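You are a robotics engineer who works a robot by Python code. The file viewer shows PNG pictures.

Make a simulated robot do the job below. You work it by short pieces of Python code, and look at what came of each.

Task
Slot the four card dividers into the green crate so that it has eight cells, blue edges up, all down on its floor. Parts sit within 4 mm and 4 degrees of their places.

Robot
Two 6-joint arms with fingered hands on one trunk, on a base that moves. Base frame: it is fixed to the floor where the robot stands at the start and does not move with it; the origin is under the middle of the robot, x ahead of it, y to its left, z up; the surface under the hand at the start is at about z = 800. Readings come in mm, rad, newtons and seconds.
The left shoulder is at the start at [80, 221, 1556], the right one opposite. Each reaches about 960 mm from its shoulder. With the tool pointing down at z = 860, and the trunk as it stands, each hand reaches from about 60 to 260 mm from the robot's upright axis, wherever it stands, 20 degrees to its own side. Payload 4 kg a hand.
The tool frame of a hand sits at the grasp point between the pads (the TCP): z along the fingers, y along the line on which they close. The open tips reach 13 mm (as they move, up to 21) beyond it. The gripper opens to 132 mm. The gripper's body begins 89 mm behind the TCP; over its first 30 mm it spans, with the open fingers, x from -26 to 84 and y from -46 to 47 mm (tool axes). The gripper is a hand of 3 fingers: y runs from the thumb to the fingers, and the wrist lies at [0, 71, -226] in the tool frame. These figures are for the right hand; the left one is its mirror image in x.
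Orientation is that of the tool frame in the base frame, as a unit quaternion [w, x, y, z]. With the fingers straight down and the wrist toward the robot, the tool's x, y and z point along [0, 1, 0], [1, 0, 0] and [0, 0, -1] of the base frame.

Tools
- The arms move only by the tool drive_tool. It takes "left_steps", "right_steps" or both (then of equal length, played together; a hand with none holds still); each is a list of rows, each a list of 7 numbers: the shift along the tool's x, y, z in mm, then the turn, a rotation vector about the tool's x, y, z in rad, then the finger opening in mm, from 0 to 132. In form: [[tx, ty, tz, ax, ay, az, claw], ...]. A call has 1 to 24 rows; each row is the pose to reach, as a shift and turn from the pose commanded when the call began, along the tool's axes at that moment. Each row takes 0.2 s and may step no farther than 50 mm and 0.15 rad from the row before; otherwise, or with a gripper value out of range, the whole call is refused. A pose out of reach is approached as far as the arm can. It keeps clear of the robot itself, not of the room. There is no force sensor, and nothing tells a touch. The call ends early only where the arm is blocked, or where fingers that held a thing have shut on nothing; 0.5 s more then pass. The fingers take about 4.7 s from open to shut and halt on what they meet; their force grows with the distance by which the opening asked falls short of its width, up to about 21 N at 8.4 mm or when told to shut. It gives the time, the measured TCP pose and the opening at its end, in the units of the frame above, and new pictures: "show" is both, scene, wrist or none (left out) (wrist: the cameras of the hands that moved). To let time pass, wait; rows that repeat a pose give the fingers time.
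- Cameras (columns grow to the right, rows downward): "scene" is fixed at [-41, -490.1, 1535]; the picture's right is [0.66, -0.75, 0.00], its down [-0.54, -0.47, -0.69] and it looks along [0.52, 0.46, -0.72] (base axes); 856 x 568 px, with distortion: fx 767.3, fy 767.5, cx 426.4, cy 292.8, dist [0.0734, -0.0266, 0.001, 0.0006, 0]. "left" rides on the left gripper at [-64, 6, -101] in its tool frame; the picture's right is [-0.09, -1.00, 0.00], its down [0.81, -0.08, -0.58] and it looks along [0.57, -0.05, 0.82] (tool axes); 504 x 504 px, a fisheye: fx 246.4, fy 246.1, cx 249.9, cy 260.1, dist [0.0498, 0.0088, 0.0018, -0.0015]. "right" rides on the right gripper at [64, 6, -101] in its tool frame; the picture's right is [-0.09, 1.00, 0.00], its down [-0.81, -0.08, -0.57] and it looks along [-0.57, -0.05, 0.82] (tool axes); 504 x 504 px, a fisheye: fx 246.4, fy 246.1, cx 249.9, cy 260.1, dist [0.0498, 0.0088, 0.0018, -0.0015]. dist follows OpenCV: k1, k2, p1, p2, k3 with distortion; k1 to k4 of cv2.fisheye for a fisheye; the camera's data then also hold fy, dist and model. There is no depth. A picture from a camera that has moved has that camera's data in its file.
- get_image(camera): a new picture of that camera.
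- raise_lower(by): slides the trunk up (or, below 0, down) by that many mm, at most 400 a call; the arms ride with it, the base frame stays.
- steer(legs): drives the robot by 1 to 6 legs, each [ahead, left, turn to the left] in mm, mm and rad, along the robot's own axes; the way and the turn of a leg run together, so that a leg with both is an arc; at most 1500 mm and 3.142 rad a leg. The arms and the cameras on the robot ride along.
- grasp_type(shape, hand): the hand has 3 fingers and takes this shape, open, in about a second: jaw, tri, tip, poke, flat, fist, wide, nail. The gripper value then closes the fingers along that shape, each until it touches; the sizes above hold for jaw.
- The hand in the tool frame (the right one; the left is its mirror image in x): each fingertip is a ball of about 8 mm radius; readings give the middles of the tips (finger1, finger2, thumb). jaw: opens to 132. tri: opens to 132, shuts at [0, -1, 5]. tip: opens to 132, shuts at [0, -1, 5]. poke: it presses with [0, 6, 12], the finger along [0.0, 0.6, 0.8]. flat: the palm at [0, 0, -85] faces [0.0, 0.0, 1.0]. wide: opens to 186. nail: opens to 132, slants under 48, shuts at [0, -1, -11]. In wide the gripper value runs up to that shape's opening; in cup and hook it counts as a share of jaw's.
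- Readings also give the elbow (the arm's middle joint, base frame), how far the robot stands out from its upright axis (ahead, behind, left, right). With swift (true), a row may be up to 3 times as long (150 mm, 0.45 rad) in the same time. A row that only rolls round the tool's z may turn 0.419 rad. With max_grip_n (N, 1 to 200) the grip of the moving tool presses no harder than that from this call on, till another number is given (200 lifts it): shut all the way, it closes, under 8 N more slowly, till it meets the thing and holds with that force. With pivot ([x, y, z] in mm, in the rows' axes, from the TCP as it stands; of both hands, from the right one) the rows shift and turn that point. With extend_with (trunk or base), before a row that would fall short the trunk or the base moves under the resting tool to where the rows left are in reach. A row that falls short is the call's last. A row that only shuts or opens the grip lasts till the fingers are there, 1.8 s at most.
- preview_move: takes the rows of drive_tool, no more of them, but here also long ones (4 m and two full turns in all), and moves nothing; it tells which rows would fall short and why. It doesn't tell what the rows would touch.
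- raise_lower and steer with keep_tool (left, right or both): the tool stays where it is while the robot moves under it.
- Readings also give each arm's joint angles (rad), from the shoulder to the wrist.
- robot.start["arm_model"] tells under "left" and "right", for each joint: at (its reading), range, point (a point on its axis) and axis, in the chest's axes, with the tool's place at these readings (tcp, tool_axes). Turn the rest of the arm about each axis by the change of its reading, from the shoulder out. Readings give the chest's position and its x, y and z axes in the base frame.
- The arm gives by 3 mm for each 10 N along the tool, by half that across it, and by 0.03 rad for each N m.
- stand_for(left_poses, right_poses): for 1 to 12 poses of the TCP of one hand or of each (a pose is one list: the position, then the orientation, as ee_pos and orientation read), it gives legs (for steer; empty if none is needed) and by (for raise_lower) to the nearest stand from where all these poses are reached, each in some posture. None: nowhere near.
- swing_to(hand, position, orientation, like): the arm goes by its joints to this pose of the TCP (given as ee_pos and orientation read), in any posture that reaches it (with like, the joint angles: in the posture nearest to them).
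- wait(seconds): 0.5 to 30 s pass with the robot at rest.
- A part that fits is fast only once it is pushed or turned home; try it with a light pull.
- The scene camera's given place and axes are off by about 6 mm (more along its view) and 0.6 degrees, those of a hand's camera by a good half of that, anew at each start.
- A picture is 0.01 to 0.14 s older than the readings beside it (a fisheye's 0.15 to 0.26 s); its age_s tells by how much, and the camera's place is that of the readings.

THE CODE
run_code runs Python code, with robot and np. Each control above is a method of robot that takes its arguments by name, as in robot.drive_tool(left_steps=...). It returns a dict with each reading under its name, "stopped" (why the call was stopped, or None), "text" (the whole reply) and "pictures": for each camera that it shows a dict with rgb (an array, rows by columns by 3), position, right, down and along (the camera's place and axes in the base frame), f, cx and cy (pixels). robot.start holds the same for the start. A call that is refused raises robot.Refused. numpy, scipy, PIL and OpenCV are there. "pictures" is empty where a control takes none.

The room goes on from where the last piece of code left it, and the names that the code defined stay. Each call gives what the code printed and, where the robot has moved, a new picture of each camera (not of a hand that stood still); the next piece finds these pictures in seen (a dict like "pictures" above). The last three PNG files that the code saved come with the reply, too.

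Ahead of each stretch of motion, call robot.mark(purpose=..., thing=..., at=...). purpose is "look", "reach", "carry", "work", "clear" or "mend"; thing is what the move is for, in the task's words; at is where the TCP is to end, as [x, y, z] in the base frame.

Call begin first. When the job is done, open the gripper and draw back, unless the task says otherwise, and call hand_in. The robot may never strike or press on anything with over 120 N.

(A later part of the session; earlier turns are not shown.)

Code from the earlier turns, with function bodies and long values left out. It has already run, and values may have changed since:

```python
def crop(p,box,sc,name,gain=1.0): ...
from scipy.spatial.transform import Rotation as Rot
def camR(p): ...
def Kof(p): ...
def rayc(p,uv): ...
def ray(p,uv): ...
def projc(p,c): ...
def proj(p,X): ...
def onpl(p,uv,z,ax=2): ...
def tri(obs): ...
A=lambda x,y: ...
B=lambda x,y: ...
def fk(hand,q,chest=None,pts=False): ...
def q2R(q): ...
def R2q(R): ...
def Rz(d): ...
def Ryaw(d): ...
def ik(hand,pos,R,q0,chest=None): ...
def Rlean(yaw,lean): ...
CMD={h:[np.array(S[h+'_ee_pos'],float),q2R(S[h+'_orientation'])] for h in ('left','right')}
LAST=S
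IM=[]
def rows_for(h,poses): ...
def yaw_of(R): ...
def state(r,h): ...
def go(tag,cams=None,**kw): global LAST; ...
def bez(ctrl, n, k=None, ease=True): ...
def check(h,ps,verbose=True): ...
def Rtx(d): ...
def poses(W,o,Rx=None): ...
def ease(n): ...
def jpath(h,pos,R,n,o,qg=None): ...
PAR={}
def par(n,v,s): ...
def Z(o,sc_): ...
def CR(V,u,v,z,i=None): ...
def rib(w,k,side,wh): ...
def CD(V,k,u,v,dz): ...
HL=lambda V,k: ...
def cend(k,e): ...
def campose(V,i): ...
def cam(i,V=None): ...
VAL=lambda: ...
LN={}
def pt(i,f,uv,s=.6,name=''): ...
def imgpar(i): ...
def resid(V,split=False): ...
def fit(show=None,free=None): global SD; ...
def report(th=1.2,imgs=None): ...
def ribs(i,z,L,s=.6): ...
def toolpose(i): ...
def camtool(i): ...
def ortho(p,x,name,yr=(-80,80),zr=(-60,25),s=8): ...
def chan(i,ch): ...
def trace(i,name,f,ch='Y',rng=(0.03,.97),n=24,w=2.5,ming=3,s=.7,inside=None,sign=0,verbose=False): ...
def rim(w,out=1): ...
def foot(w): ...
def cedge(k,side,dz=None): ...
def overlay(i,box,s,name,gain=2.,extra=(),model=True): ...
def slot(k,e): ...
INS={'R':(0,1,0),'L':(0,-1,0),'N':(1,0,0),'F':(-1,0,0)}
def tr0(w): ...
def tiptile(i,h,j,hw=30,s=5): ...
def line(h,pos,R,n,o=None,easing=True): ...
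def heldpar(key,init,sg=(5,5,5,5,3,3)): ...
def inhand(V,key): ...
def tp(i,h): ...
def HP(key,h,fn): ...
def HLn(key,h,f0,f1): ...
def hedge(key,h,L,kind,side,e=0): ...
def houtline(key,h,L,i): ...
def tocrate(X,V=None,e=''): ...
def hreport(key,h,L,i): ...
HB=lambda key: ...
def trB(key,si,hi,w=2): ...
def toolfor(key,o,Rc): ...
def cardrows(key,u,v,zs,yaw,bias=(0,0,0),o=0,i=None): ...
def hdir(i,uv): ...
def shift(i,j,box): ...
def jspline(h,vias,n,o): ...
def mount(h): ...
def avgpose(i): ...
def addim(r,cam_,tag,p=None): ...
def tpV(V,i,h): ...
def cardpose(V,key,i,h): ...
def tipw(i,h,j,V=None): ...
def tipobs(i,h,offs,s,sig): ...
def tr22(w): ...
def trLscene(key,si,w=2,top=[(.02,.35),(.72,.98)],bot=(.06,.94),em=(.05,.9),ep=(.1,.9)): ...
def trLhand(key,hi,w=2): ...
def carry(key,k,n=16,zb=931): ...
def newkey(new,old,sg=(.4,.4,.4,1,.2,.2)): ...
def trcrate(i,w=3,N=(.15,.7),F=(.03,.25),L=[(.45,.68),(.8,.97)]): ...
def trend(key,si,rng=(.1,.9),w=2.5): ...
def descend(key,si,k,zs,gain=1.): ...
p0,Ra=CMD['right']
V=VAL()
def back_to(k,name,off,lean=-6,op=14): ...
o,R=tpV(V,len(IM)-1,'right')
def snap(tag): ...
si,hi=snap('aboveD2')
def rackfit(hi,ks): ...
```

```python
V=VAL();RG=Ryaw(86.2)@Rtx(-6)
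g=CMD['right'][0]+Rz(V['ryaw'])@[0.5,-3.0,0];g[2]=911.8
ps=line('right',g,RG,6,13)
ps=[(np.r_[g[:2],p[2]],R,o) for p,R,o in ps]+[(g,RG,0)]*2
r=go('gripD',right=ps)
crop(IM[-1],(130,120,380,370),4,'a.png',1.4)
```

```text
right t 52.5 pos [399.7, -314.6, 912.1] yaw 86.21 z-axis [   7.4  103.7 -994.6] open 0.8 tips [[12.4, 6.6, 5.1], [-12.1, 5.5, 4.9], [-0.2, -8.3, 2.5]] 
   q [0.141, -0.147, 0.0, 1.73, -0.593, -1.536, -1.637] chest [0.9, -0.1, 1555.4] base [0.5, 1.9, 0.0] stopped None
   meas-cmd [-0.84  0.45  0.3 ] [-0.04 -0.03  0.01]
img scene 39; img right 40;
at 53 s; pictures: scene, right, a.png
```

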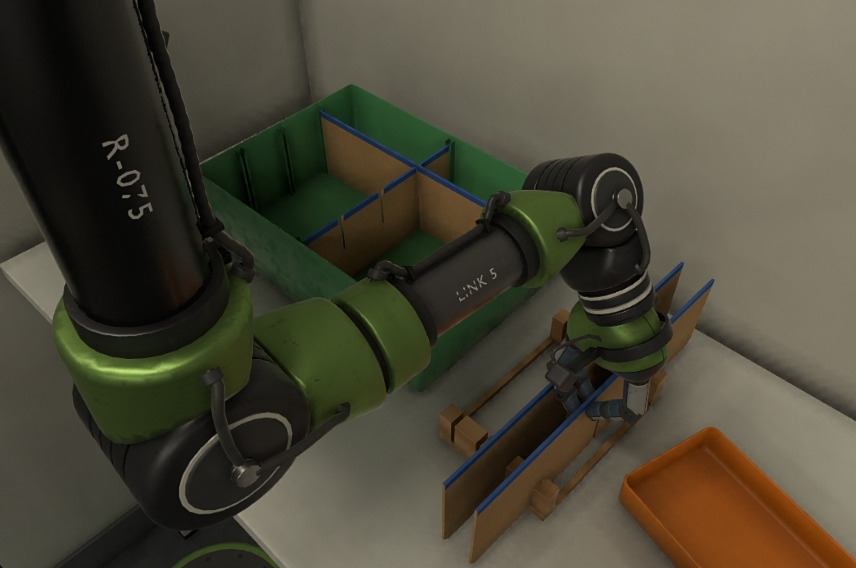

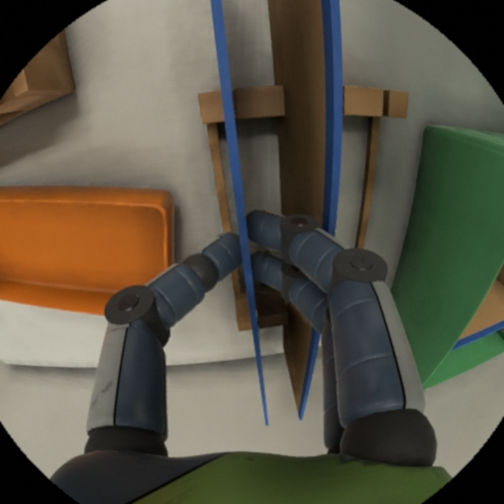

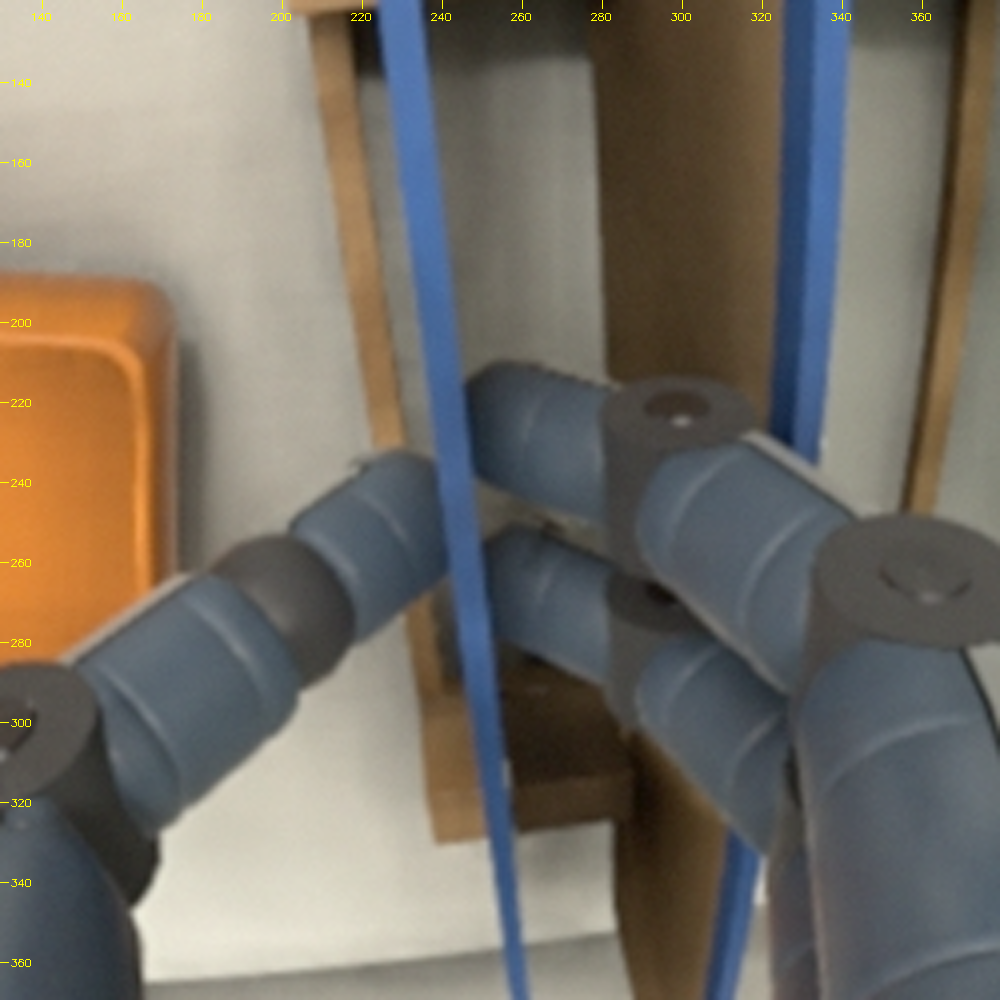

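```python
robot.mark(purpose='carry',thing='second long card divider',at=CR(V,0,-34,906).tolist())
r=go('liftD',right=line('right',[g[0],g[1]+1,1046],RG,10,0))
si,hi=len(IM)-2,len(IM)-1
def imgpar(i):
    if IM[i]['cam']!='scene' and f'i{i}_t0' not in PAR:
        for j in range(3): par(f'i{i}_t{j}',0,.8);par(f'i{i}_r{j}',0,.1)
for n in PAR:
    if n.startswith('i'): PAR[n][2]=.8 if '_t' in n else .1
heldpar('d1',[-33.5,.8,-7,6,0.5,0])
for w in(4,2):
    trLscene('d1',si,w);trLhand('d1',hi,w);trace(hi,'C1',cedge('C',1),'blue',[(.1,.45)],w=w,inside=(0,-1,0),sign=1);trace(hi,'rimNi',rim('N',0),'G',(.02,.3),w=w,inside=INS['N'],sign=-1)
    fit(HB('d1'),lambda n:n.startswith(('Hd1',f'i{hi}_')))
report(imgs=(si,hi));hreport('d1','right','hl',si)
overlay(si,(470,170,770,520),3.5,'a.png',1.6,houtline('d1','right','hl',si));overlay(hi,(150,0,350,450),3,'b.png',1.3,houtline('d1','right','hl',hi))
```

```text
right t 55.0 pos [398.1, -313.9, 1046.7] yaw 86.22 z-axis [   9.3   99.6 -995. ] open 0.8 tips [[12.4, 6.6, 5.1], [-12.1, 5.5, 4.9], [-0.2, -8.3, 2.5]] 
   q [0.141, -0.117, 0.0, 2.094, -0.623, -1.861, -1.864] chest [0.9, 0.0, 1555.4] base [0.5, 1.9, 0.0] stopped None
   meas-cmd [-2.44  0.15  0.7 ] [-0.27 -0.14  0.  ]
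img scene 41; img right 42; 
cost 200.0 n 2050 it 2
Hd1_0=-33.29(0.63)  Hd1_1=0.98(0.11)  Hd1_2=-6.41(0.90)  Hd1_3=6.04(0.10)  Hd1_4=0.69(0.23)  Hd1_5=-0.19(0.05)
cost 201.9 n 2052 it 1
Hd1_0=-33.21(0.64)  Hd1_1=0.97(0.11)  Hd1_2=-6.41(0.90)  Hd1_3=6.04(0.10)  Hd1_4=0.69(0.24)  Hd1_5=-0.18(0.05)
(41, 'htop') 18 mean 0.02 sd 0.08 | (41, 'hbot') 12 mean -0.04 sd 0.36 | (41, 'hend-') 8 mean 0.05 sd 0.46 | (41, 'hend+') 23 mean -0.02 sd 0.13 | (42, 'htop1') 23 mean -0.33 sd 0.20 | (42, 'htop-1') 23 mean -0.24 sd 0.13 | (42, 'hbot') 12 mean 0.03 sd 0.23 | (42, 'C1') 23 mean 0.15 sd 0.17 | (42, 'rimNi') 24 mean 0.03 sd 0.19 | 
top [-270.16 -389.89 1055.25] [ -68.81 -395.38 1053.31] [ 132.55 -400.87 1051.37]
bot [-271.23 -390.43  945.28] [ -69.88 -395.92  943.34] [ 131.47 -401.42  941.4 ]
at 55 s; pictures: scene, right, a.png, b.png
```

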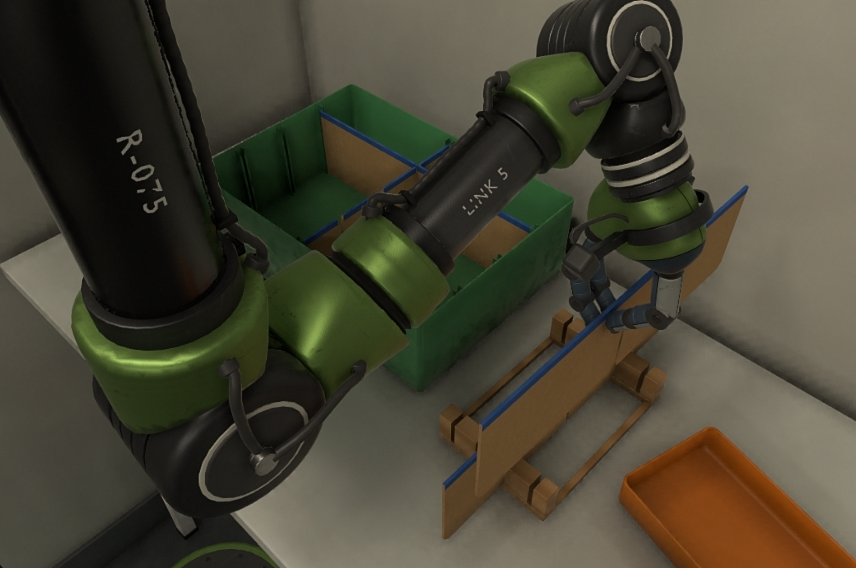

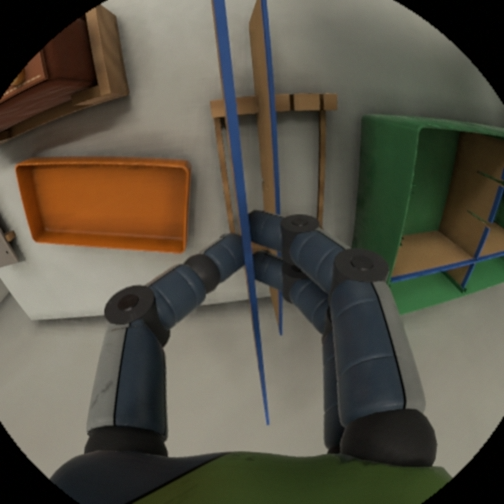

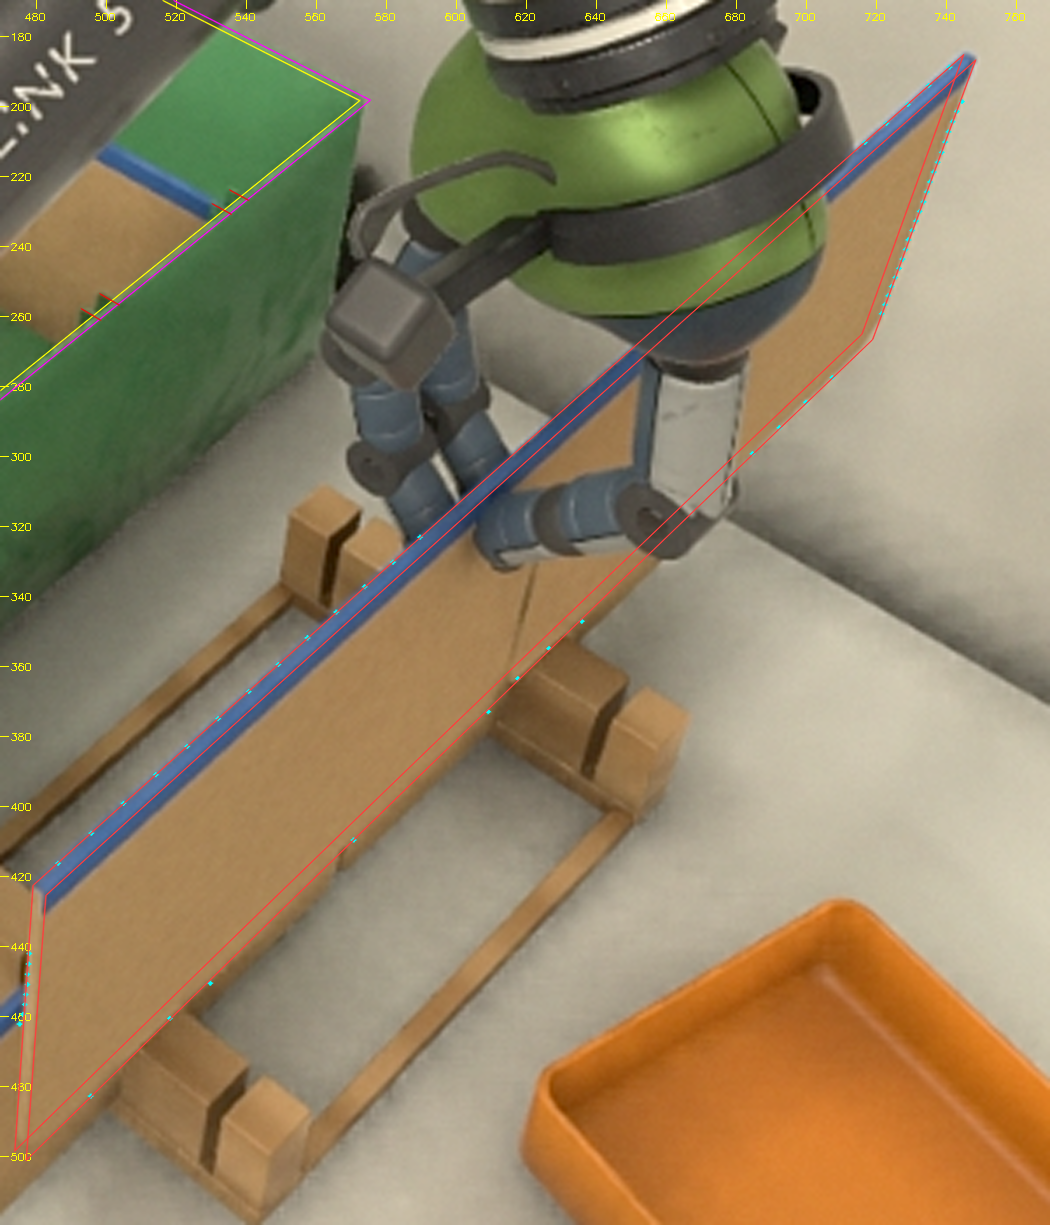

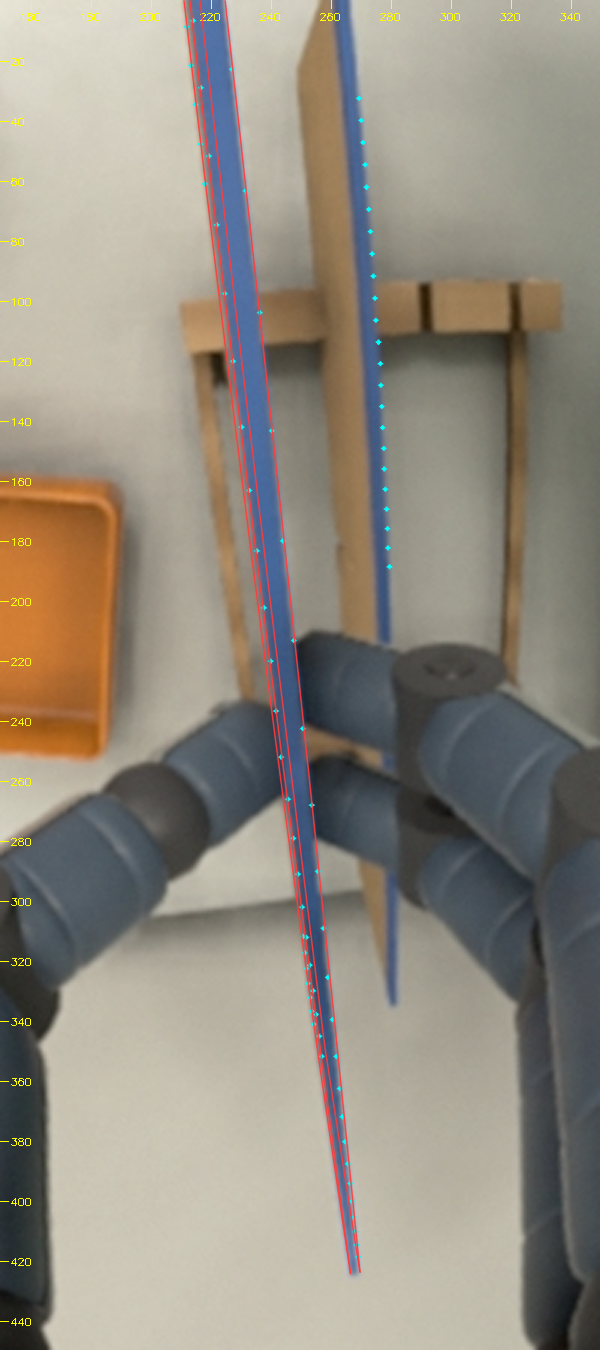

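```python
trLscene('d1',41,2,top=None,bot=(.83,.95),em=None,ep=None);LN.pop((41,'hend-'),None)
pt(41,HP('d1','right',lambda V:(-V['hl'],0,0)),Z((470,170),3.5)(39,889),.7,'h-')
pt(42,HP('d1','right',lambda V:(V['hl'],0,0)),Z((150,0),3)(354,1275),.7,'h+')
fit(HB('d1'),lambda n:n.startswith(('Hd1','i42_')))
ps=carry('d1',0,19,931)
ps=[(p+s*np.array([.5,-1.3,0]),R,o) for (p,R,o),s in zip(ps,ease(19))]
check('right',ps,False);print(max(Rot.from_matrix(a[1].T@b[1]).magnitude() for a,b in zip(ps,ps[1:])))
t=robot.preview_move(right_steps=rows_for('right',ps+cardrows('d1',0,0,[880,802],90)))['text'];print(t)
if t.startswith('every'):
    r=go('overD',right=ps);si,hi=len(IM)-2,len(IM)-1
    hreport('d1','right','hl',si)
    overlay(si,(280,20,600,300),4,'a.png',1.8,houtline('d1','right','hl',si));overlay(hi,(0,0,504,450),2.5,'b.png',1.3,houtline('d1','right','hl',hi))
```

```text
cost 198.0 n 2060 it 1
Hd1_0=-33.25(0.79)  Hd1_1=0.99(0.10)  Hd1_2=-6.82(0.73)  Hd1_3=6.03(0.11)  Hd1_4=0.61(0.16)  Hd1_5=-0.18(0.05)
card extent [ 233.15 -314.15  931.  ] [642.96 277.9  947.16]
0.12874196644313135
every row is in reach
right fingertips at the last pose, as now bent (base frame): [[505.0, 33.0, 902.0], [506.0, 57.0, 902.0], [520.0, 44.0, 902.0]]
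right t 59.3 pos [511.9, 42.5, 1035.7] yaw 177.75 z-axis [ -98.6   13.3 -995. ] open 0.1 tips [[12.4, 6.6, 5.1], [-12.1, 5.5, 4.9], [-0.2, -8.3, 2.5]] 
   q [-0.602, 0.243, 0.0, 1.632, -0.344, -1.382, -2.519] chest [2.9, 0.7, 1556.4] base [0.5, 1.9, 0.0] stopped None
   meas-cmd [-1.64  0.38  1.96] [-0.08 -0.34 -0.09]
img scene 43; img right 44; 
top [  -0.84 -201.8  1042.47] [  -0.8    -0.36 1042.04] [  -0.75  201.07 1041.6 ]
bot [  -0.16 -202.03  932.5 ] [ -0.12  -0.6  932.07] [ -0.07 200.84 931.63]
at 59 s; pictures: scene, right, a.png, b.png
```

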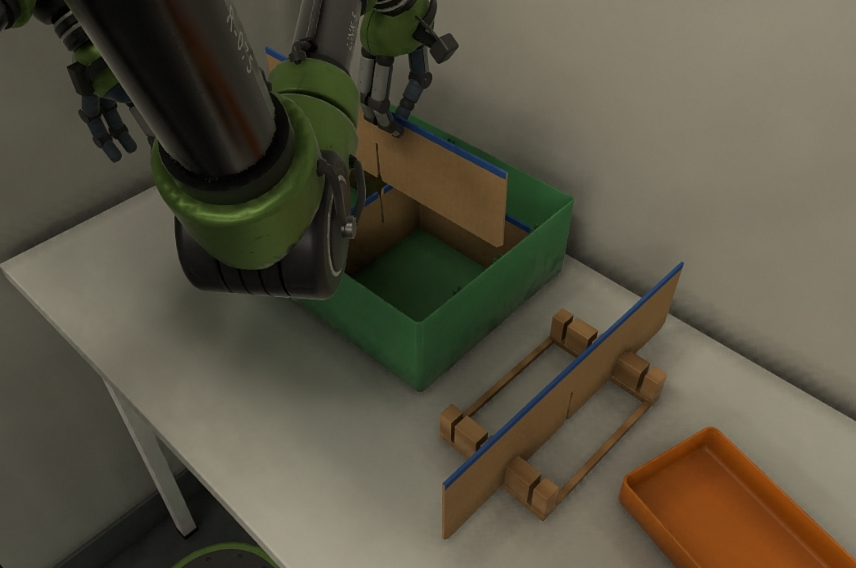

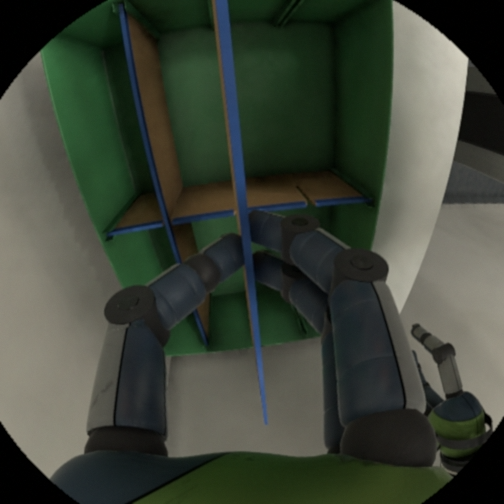

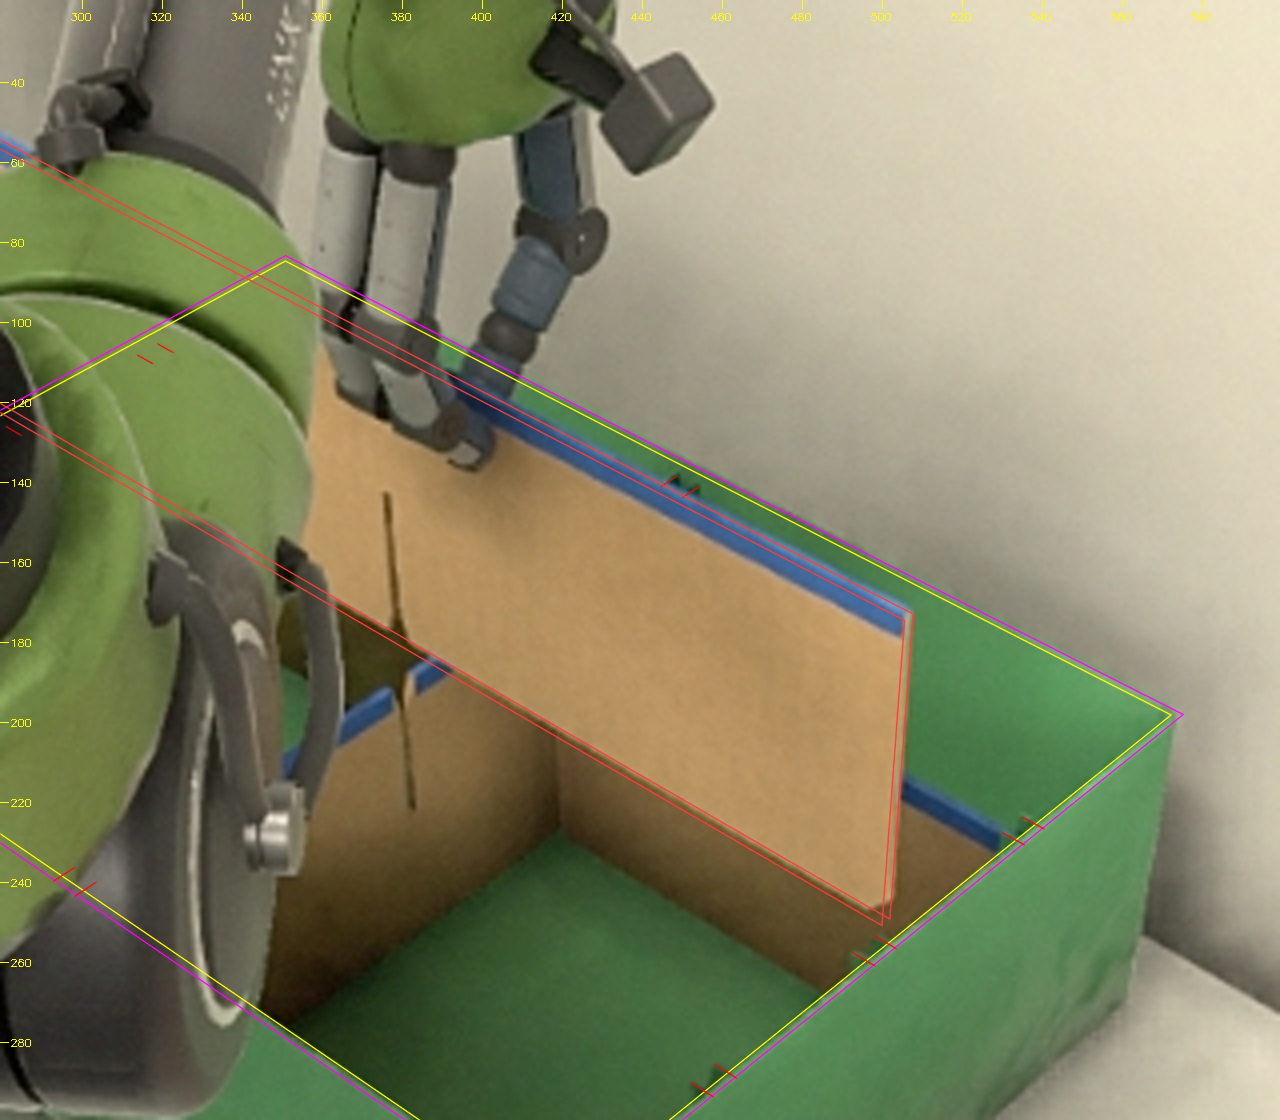

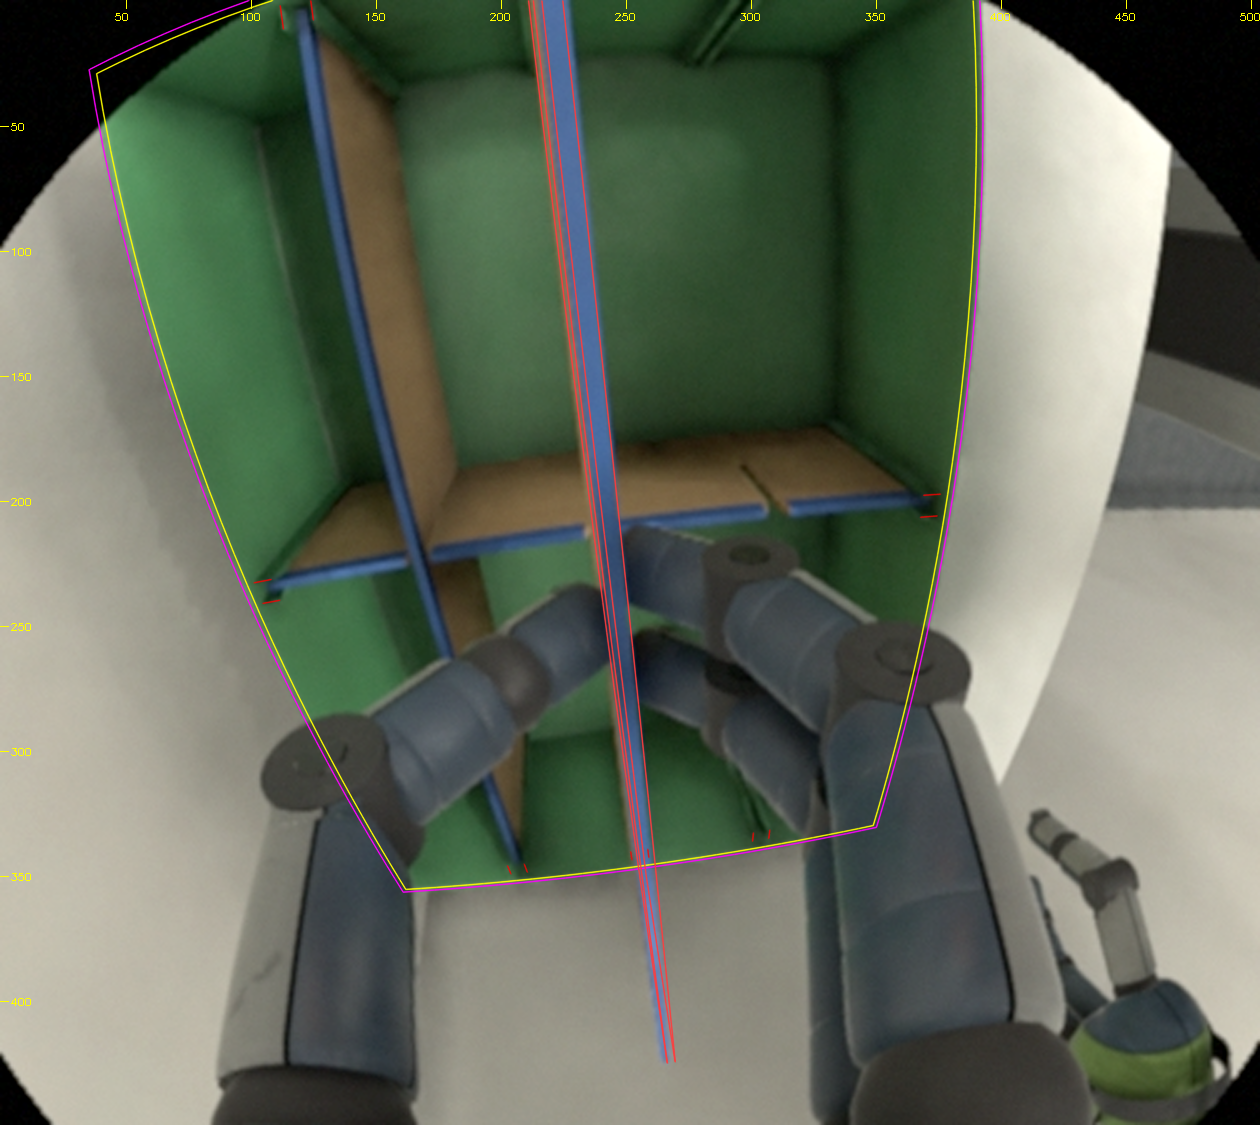

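```python
def overfit(new,old,si,hi,N,F,L):
    newkey(new,old,(.7,.5,.7,1.5,.25,.3))
    for w in(3,2):
        trLscene(new,si,w,top=(.02,.3),bot=[(.03,.2)],em=None,ep=None);trLhand(new,hi,w)
        trace(si,'hbot',hedge(new,'right','hl','bot',1),'R',[(.03,.36)],w=w,inside=(0,0,1),sign=1)
        trace(si,'hend-',hedge(new,'right','hl','end',-1,-1),'R',(.1,.9),w=w,inside=(-1,1,0),sign=1)
        trcrate(hi,w,N,F,L)
        trace(hi,'hbot',hedge(new,'right','hl','bot',-1),'R',[(.02,.38),(.75,.95)],w=w,inside=(-1,0,0),sign=1)
        fit(lambda n:w==2,lambda n:n.startswith(('H'+new,f'i{hi}_')))
    report(imgs=(si,hi));hreport(new,'right','hl',si)
    overlay(hi,(180,270,330,370),7,'b.png',1.6,houtline(new,'right','hl',hi));overlay(hi,(160,0,310,230),5,'a.png',1.6,houtline(new,'right','hl',hi))
overfit('d2','d1',43,44,(.05,.6),(.1,.6),[(.2,.45),(.55,.95)])
```

```text
no edge 44 hbot
cost 211.0 n 2251 it 2

no edge 44 hbot
cost 214.3 n 2264 it 1
Hd2_0=-33.28(0.51)  Hd2_1=0.60(0.10)  Hd2_2=-6.60(0.48)  Hd2_3=6.50(0.11)  Hd2_4=0.60(0.18)  Hd2_5=0.31(0.06)  i44_t0=-0.77(0.43)  i44_r0=0.02(0.07)  i44_t1=1.03(0.47)  i44_r1=-0.05(0.08)  i44_t2=-1.31(0.40)  i44_r2=-0.11(0.08)
(43, 'htop') 24 mean 0.05 sd 0.12 | (43, 'hbot') 24 mean 0.15 sd 0.10 | (44, 'htop1') 23 mean 0.06 sd 0.22 | (44, 'htop-1') 23 mean 0.08 sd 0.14 | (43, 'hend-') 24 mean -0.01 sd 0.15 | (44, 'rimN') 23 mean -0.10 sd 0.18 | (44, 'rimF') 19 mean -0.25 sd 0.39 | (44, 'rimL') 23 mean 0.01 sd 0.29 | (44, 'hbot') 21 mean 0.14 sd 0.23 | 
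top [  -0.98 -201.8  1043.85] [   0.55   -0.37 1043.31] [   2.09  201.06 1042.78]
bot [   0.8  -202.11  933.89] [  2.34  -0.68 933.36] [  3.87 200.75 932.82]
at 59 s; pictures: b.png, a.png
```

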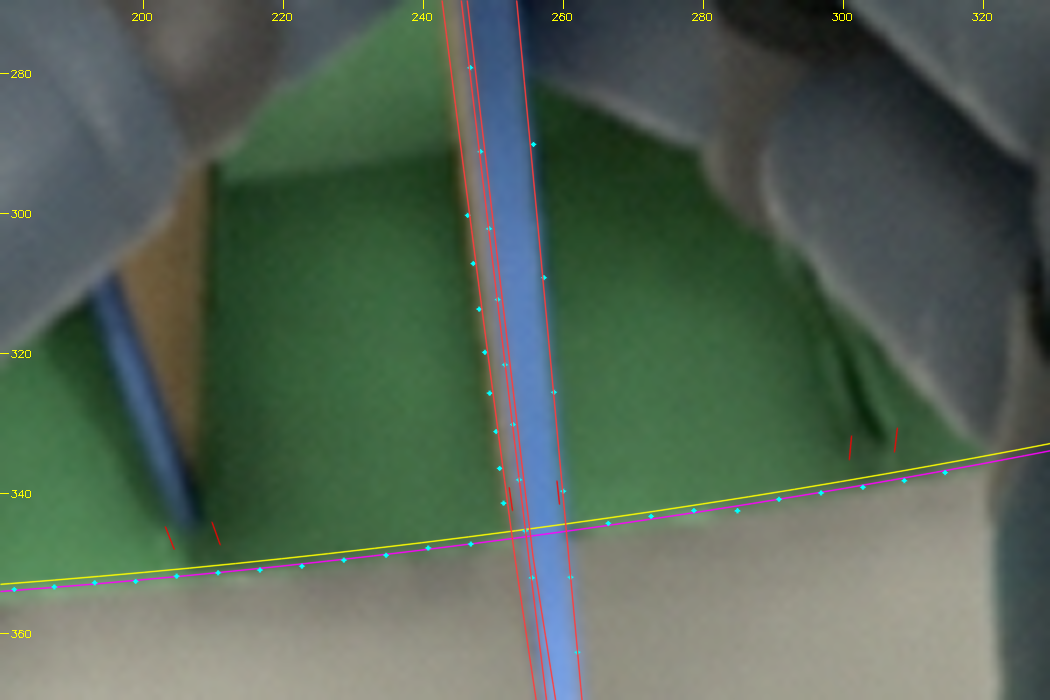

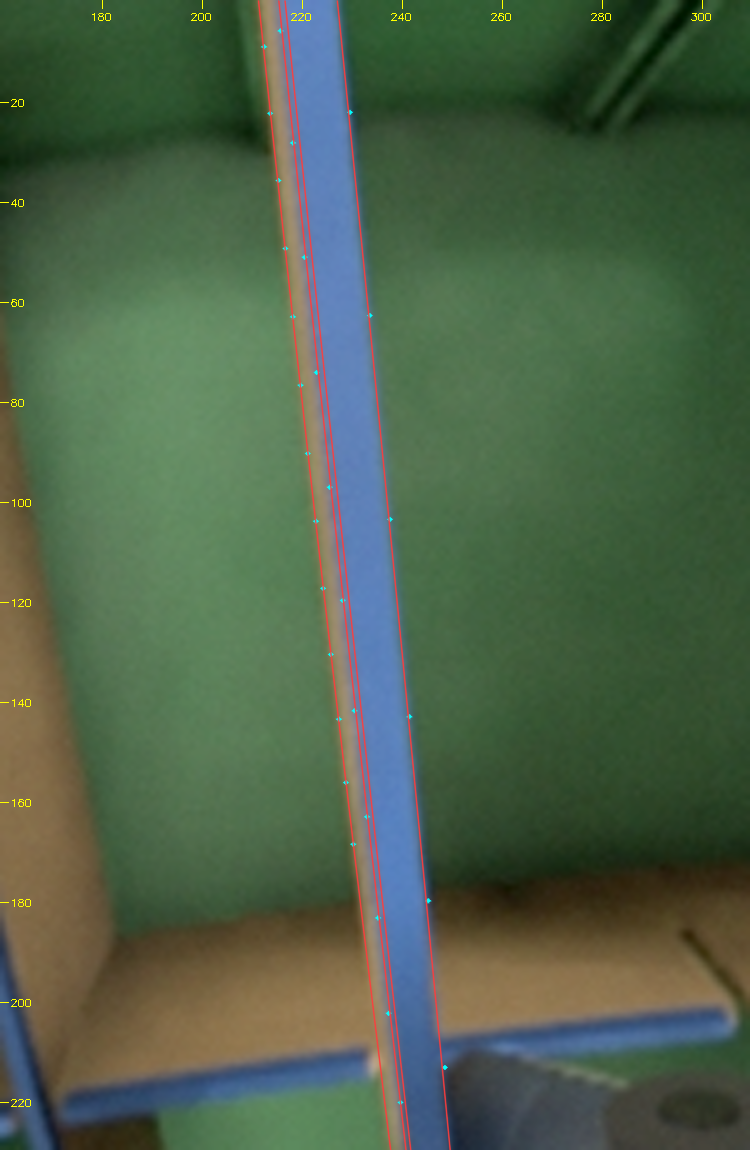

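```python
def placed(k,side): return lambda V,i:(CR(V,k*V['s']+side*V['th']/2+V.get(f'P{k}u',0),-V['hl'],V.get(f'P{k}z0',V['zf']+V['h']),i),CR(V,k*V['s']+side*V['th']/2+V.get(f'P{k}u',0),V['hl'],V.get(f'P{k}z1',V['zf']+V['h']),i))
trace(44,'PA',placed(1,1),'B',[(.05,.47),(.52,.58),(.88,.97)],w=2,inside=(-1,0,0),sign=1)
ribs(44,Z((180,270),7),[('L',-1,-1,'tw',885,446)]);ribs(28,Z((190,280),8),[('L',0,-1,'tw',941,449)])
ribs(44,Z((160,0),5),[('R',-1,1,'bt',585,128),('R',-1,-1,'bt',608,130)])
fit(lambda n:n.startswith(('Hd2','i44','right','c')));report(imgs=(43,44));hreport('d2','right','hl',43)
overlay(44,(180,270,330,370),7,'b.png',1.6,houtline('d2','right','hl',44))
```

```text
cost 265.2 n 2278 it 2
right_t0=1.05(0.28)  right_r0=-0.12(0.07)  right_t1=-1.81(0.32)  right_r1=0.10(0.08)  right_t2=2.25(0.53)  right_r2=-0.38(0.07)  right_f=0.55(0.00)  cx=513.97(0.36)  cy=76.48(0.41)  cyaw=-2.02(0.08)  cham=7.36(0.85)  Hd2_0=-33.15(0.53)  Hd2_1=0.72(0.22)  Hd2_2=-6.96(0.52)  Hd2_3=6.59(0.13)  Hd2_4=0.64(0.19)  Hd2_5=0.20(0.09)  i44_t0=-0.28(0.51)  i44_r0=0.03(0.07)  i44_t1=0.96(0.52)  i44_r1=0.02(0.08)  i44_t2=-0.85(0.47)  i44_r2=-0.17(0.08)
(43, 'htop') 24 mean 0.04 sd 0.08 | (43, 'hbot') 24 mean 0.05 sd 0.05 | (44, 'htop1') 23 mean 0.09 sd 0.22 | (44, 'htop-1') 23 mean 0.09 sd 0.15 | (43, 'hend-') 24 mean 0.02 sd 0.14 | (44, 'rimN') 23 mean 0.05 sd 0.17 | (44, 'rimF') 19 mean -0.48 sd 0.25 | (44, 'rimL') 23 mean 0.13 sd 0.26 | (44, 'hbot') 21 mean 0.08 sd 0.23 | (44, 'PA') 6 mean 0.81 sd 0.20 | 
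top [  -0.91 -201.69 1044.  ] [  -0.12   -0.16 1043.32] [   0.67  201.38 1042.64]
bot [   1.02 -202.07  933.73] [  1.81  -0.54 933.05] [  2.6  201.   932.37]
at 59 s; pictures: b.png
```

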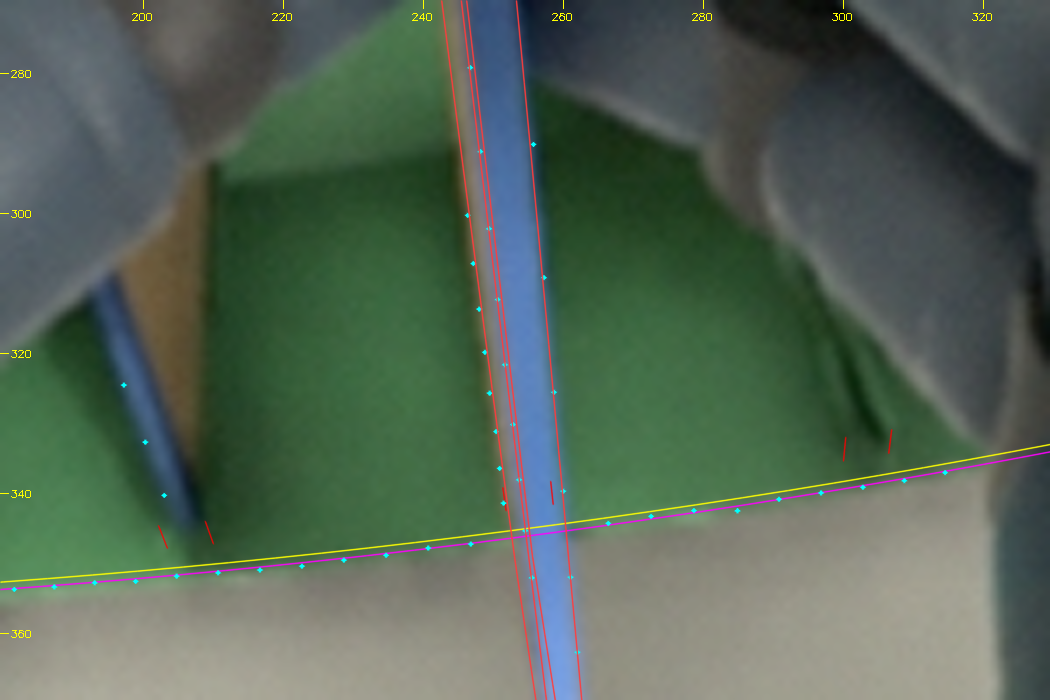

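```python
r=go('inD',right=descend('d2',43,0,[931,928,924,919,914,908,902,898]))
si,hi=len(IM)-2,len(IM)-1
hreport('d2','right','hl',si)
overlay(si,(330,90,560,310),5,'a.png',1.8,houtline('d2','right','hl',si));overlay(hi,(150,0,350,450),3,'b.png',1.5,houtline('d2','right','hl',hi));crop(IM[hi],(180,290,330,390),7,'c.png',1.6)
```

```text
correction [0.09 0.19] [0.23 1.   0.22]
right t 61.4 pos [513.2, 42.3, 1000.5] yaw 177.86 z-axis [-118.3   19.2 -992.8] open 0.1 tips [[12.4, 6.6, 5.1], [-12.1, 5.5, 4.9], [-0.2, -8.3, 2.5]] 
   q [-0.593, 0.239, 0.0, 1.539, -0.333, -1.3, -2.492] chest [2.9, 0.7, 1556.4] base [0.5, 1.9, 0.0] stopped None
   meas-cmd [-0.44 -0.01  1.93] [ 0.04 -0.2  -0.24]
img scene 45; img right 46; 
top [  -0.66 -201.33 1006.96] [   0.69    0.2  1007.46] [   2.04  201.73 1007.95]
bot [  -1.05 -201.05  896.68] [  0.3    0.48 897.17] [  1.65 202.   897.67]
at 61 s; pictures: scene, right, a.png, b.png, c.png
```

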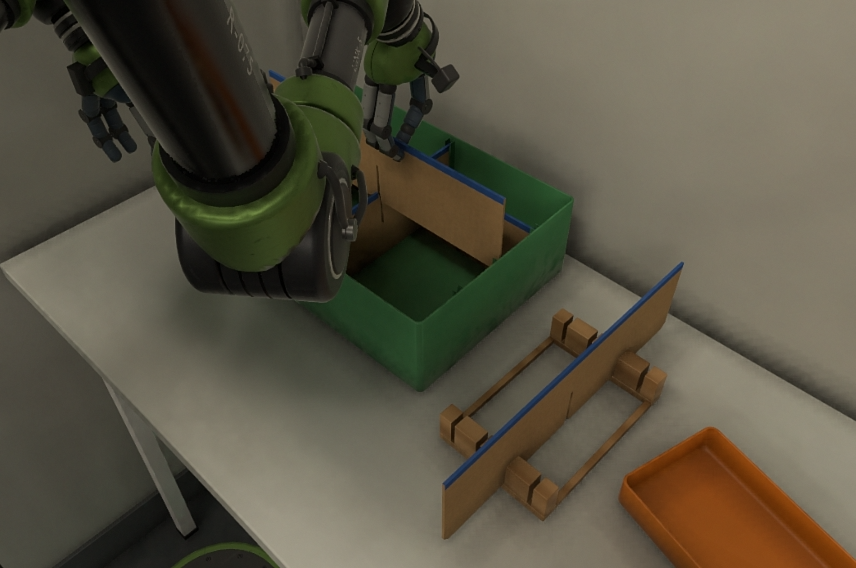

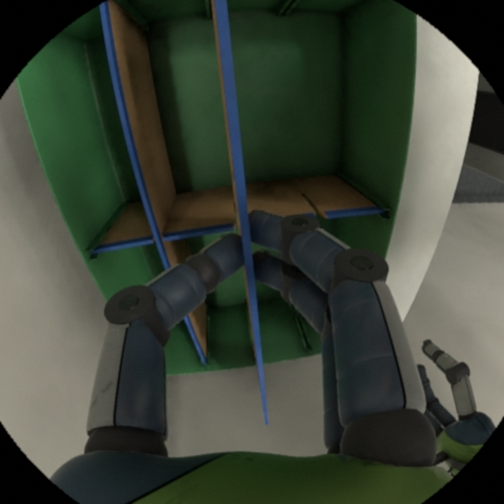

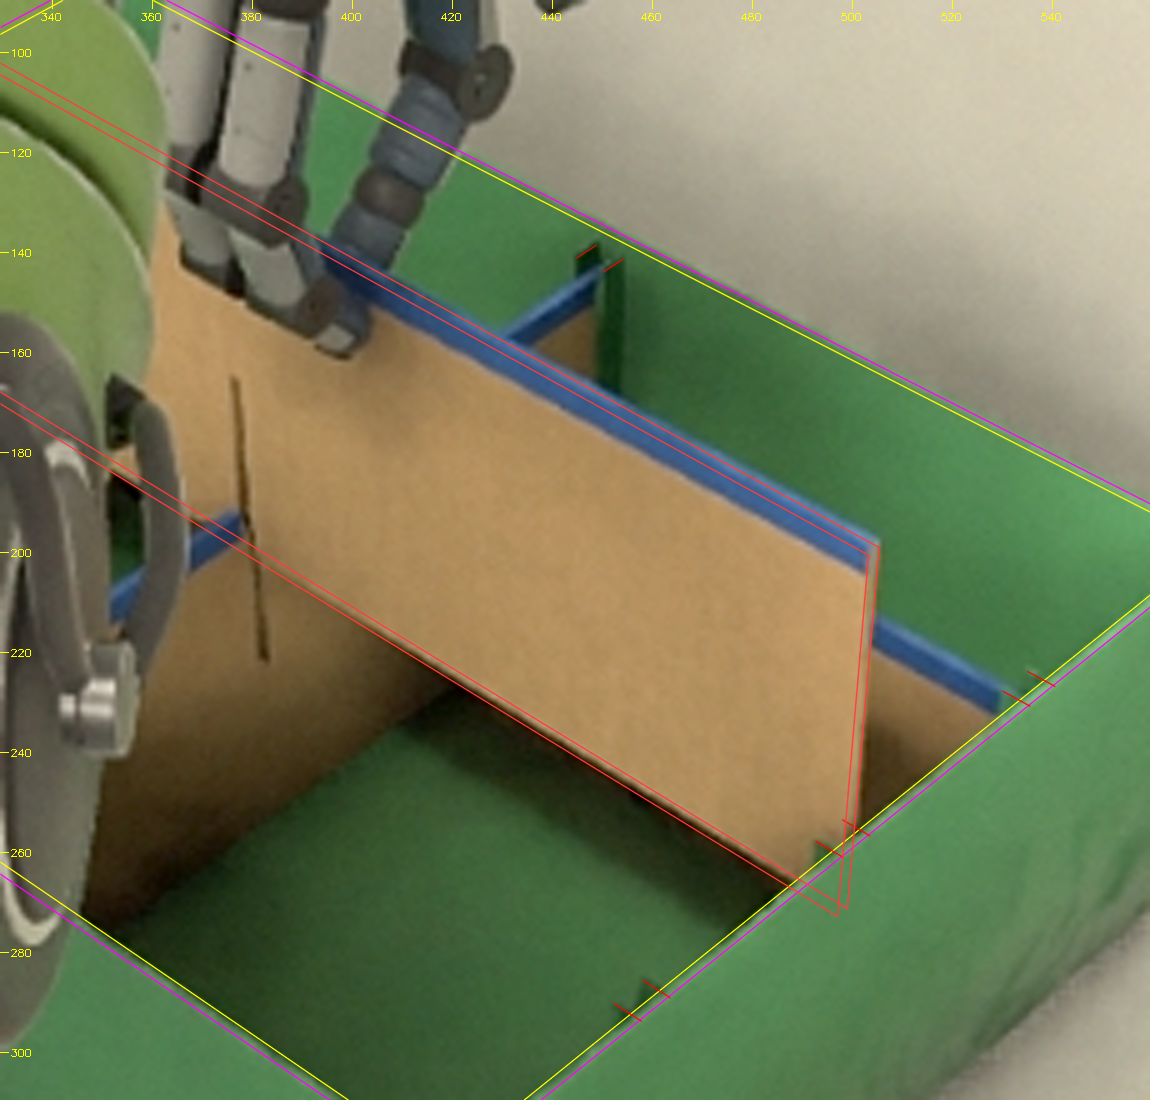

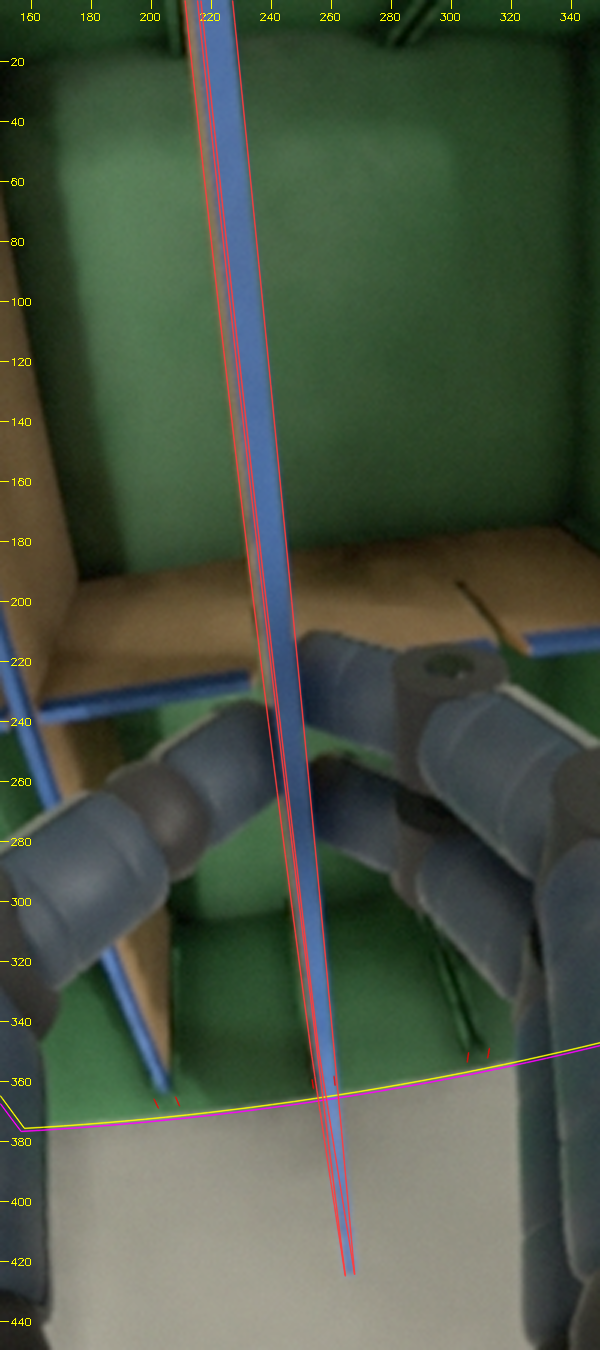

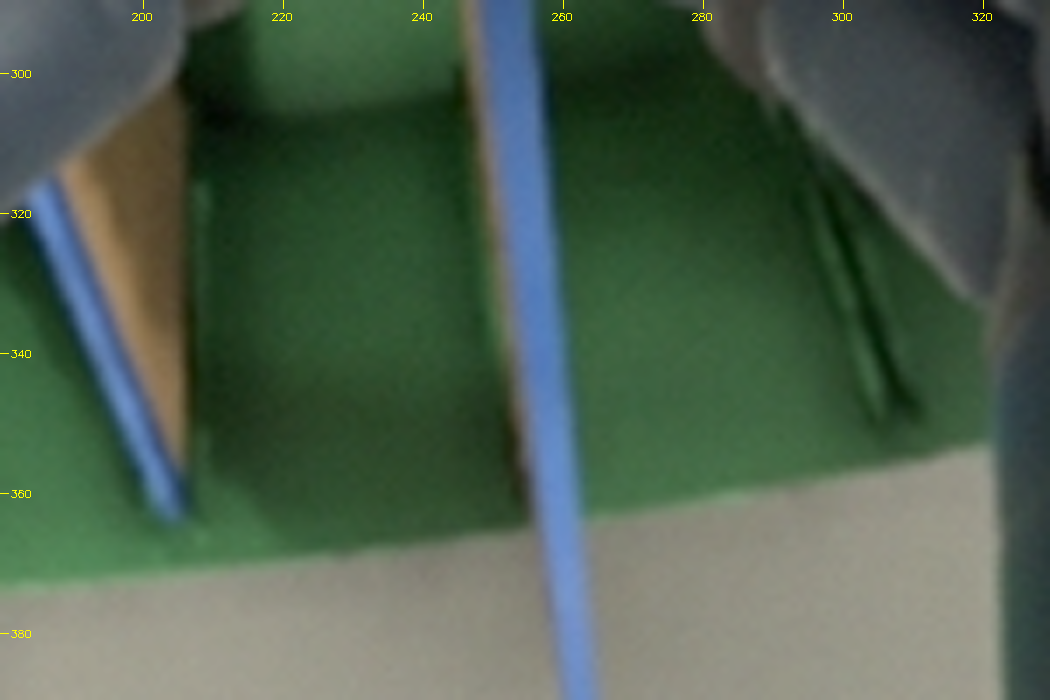

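```python
p0,Ra=CMD['right']
r=go('downD',right=line('right',p0+[0,0,802.5-898],Ra,12,0))
si,hi=len(IM)-2,len(IM)-1
hreport('d2','right','hl',si)
overlay(si,(330,100,560,320),5,'a.png',1.8,houtline('d2','right','hl',si));overlay(hi,(150,0,350,450),3,'b.png',1.5,houtline('d2','right','hl',hi))
```

```text
right t 64.2 pos [513.7, 43.5, 905.1] yaw 177.86 z-axis [-118.3   19.2 -992.8] open 1.0 tips [[12.4, 6.6, 5.1], [-11.4, 6.0, 3.4], [-0.2, -8.3, 2.5]] 
   q [-0.595, 0.253, 0.0, 1.243, -0.375, -1.033, -2.386] chest [2.8, 0.8, 1556.5] base [0.5, 1.9, 0.0] stopped None
   meas-cmd [0.06 1.19 2.03] [ 0.04 -0.2  -0.24]
img scene 47; img right 48; 
top [  -0.34 -200.62  911.95] [  1.04   0.91 912.55] [  2.43 202.44 913.15]
bot [  -0.65 -200.29  801.67] [  0.73   1.24 802.27] [  2.11 202.77 802.87]
at 64 s; pictures: scene, right, a.png, b.png
```

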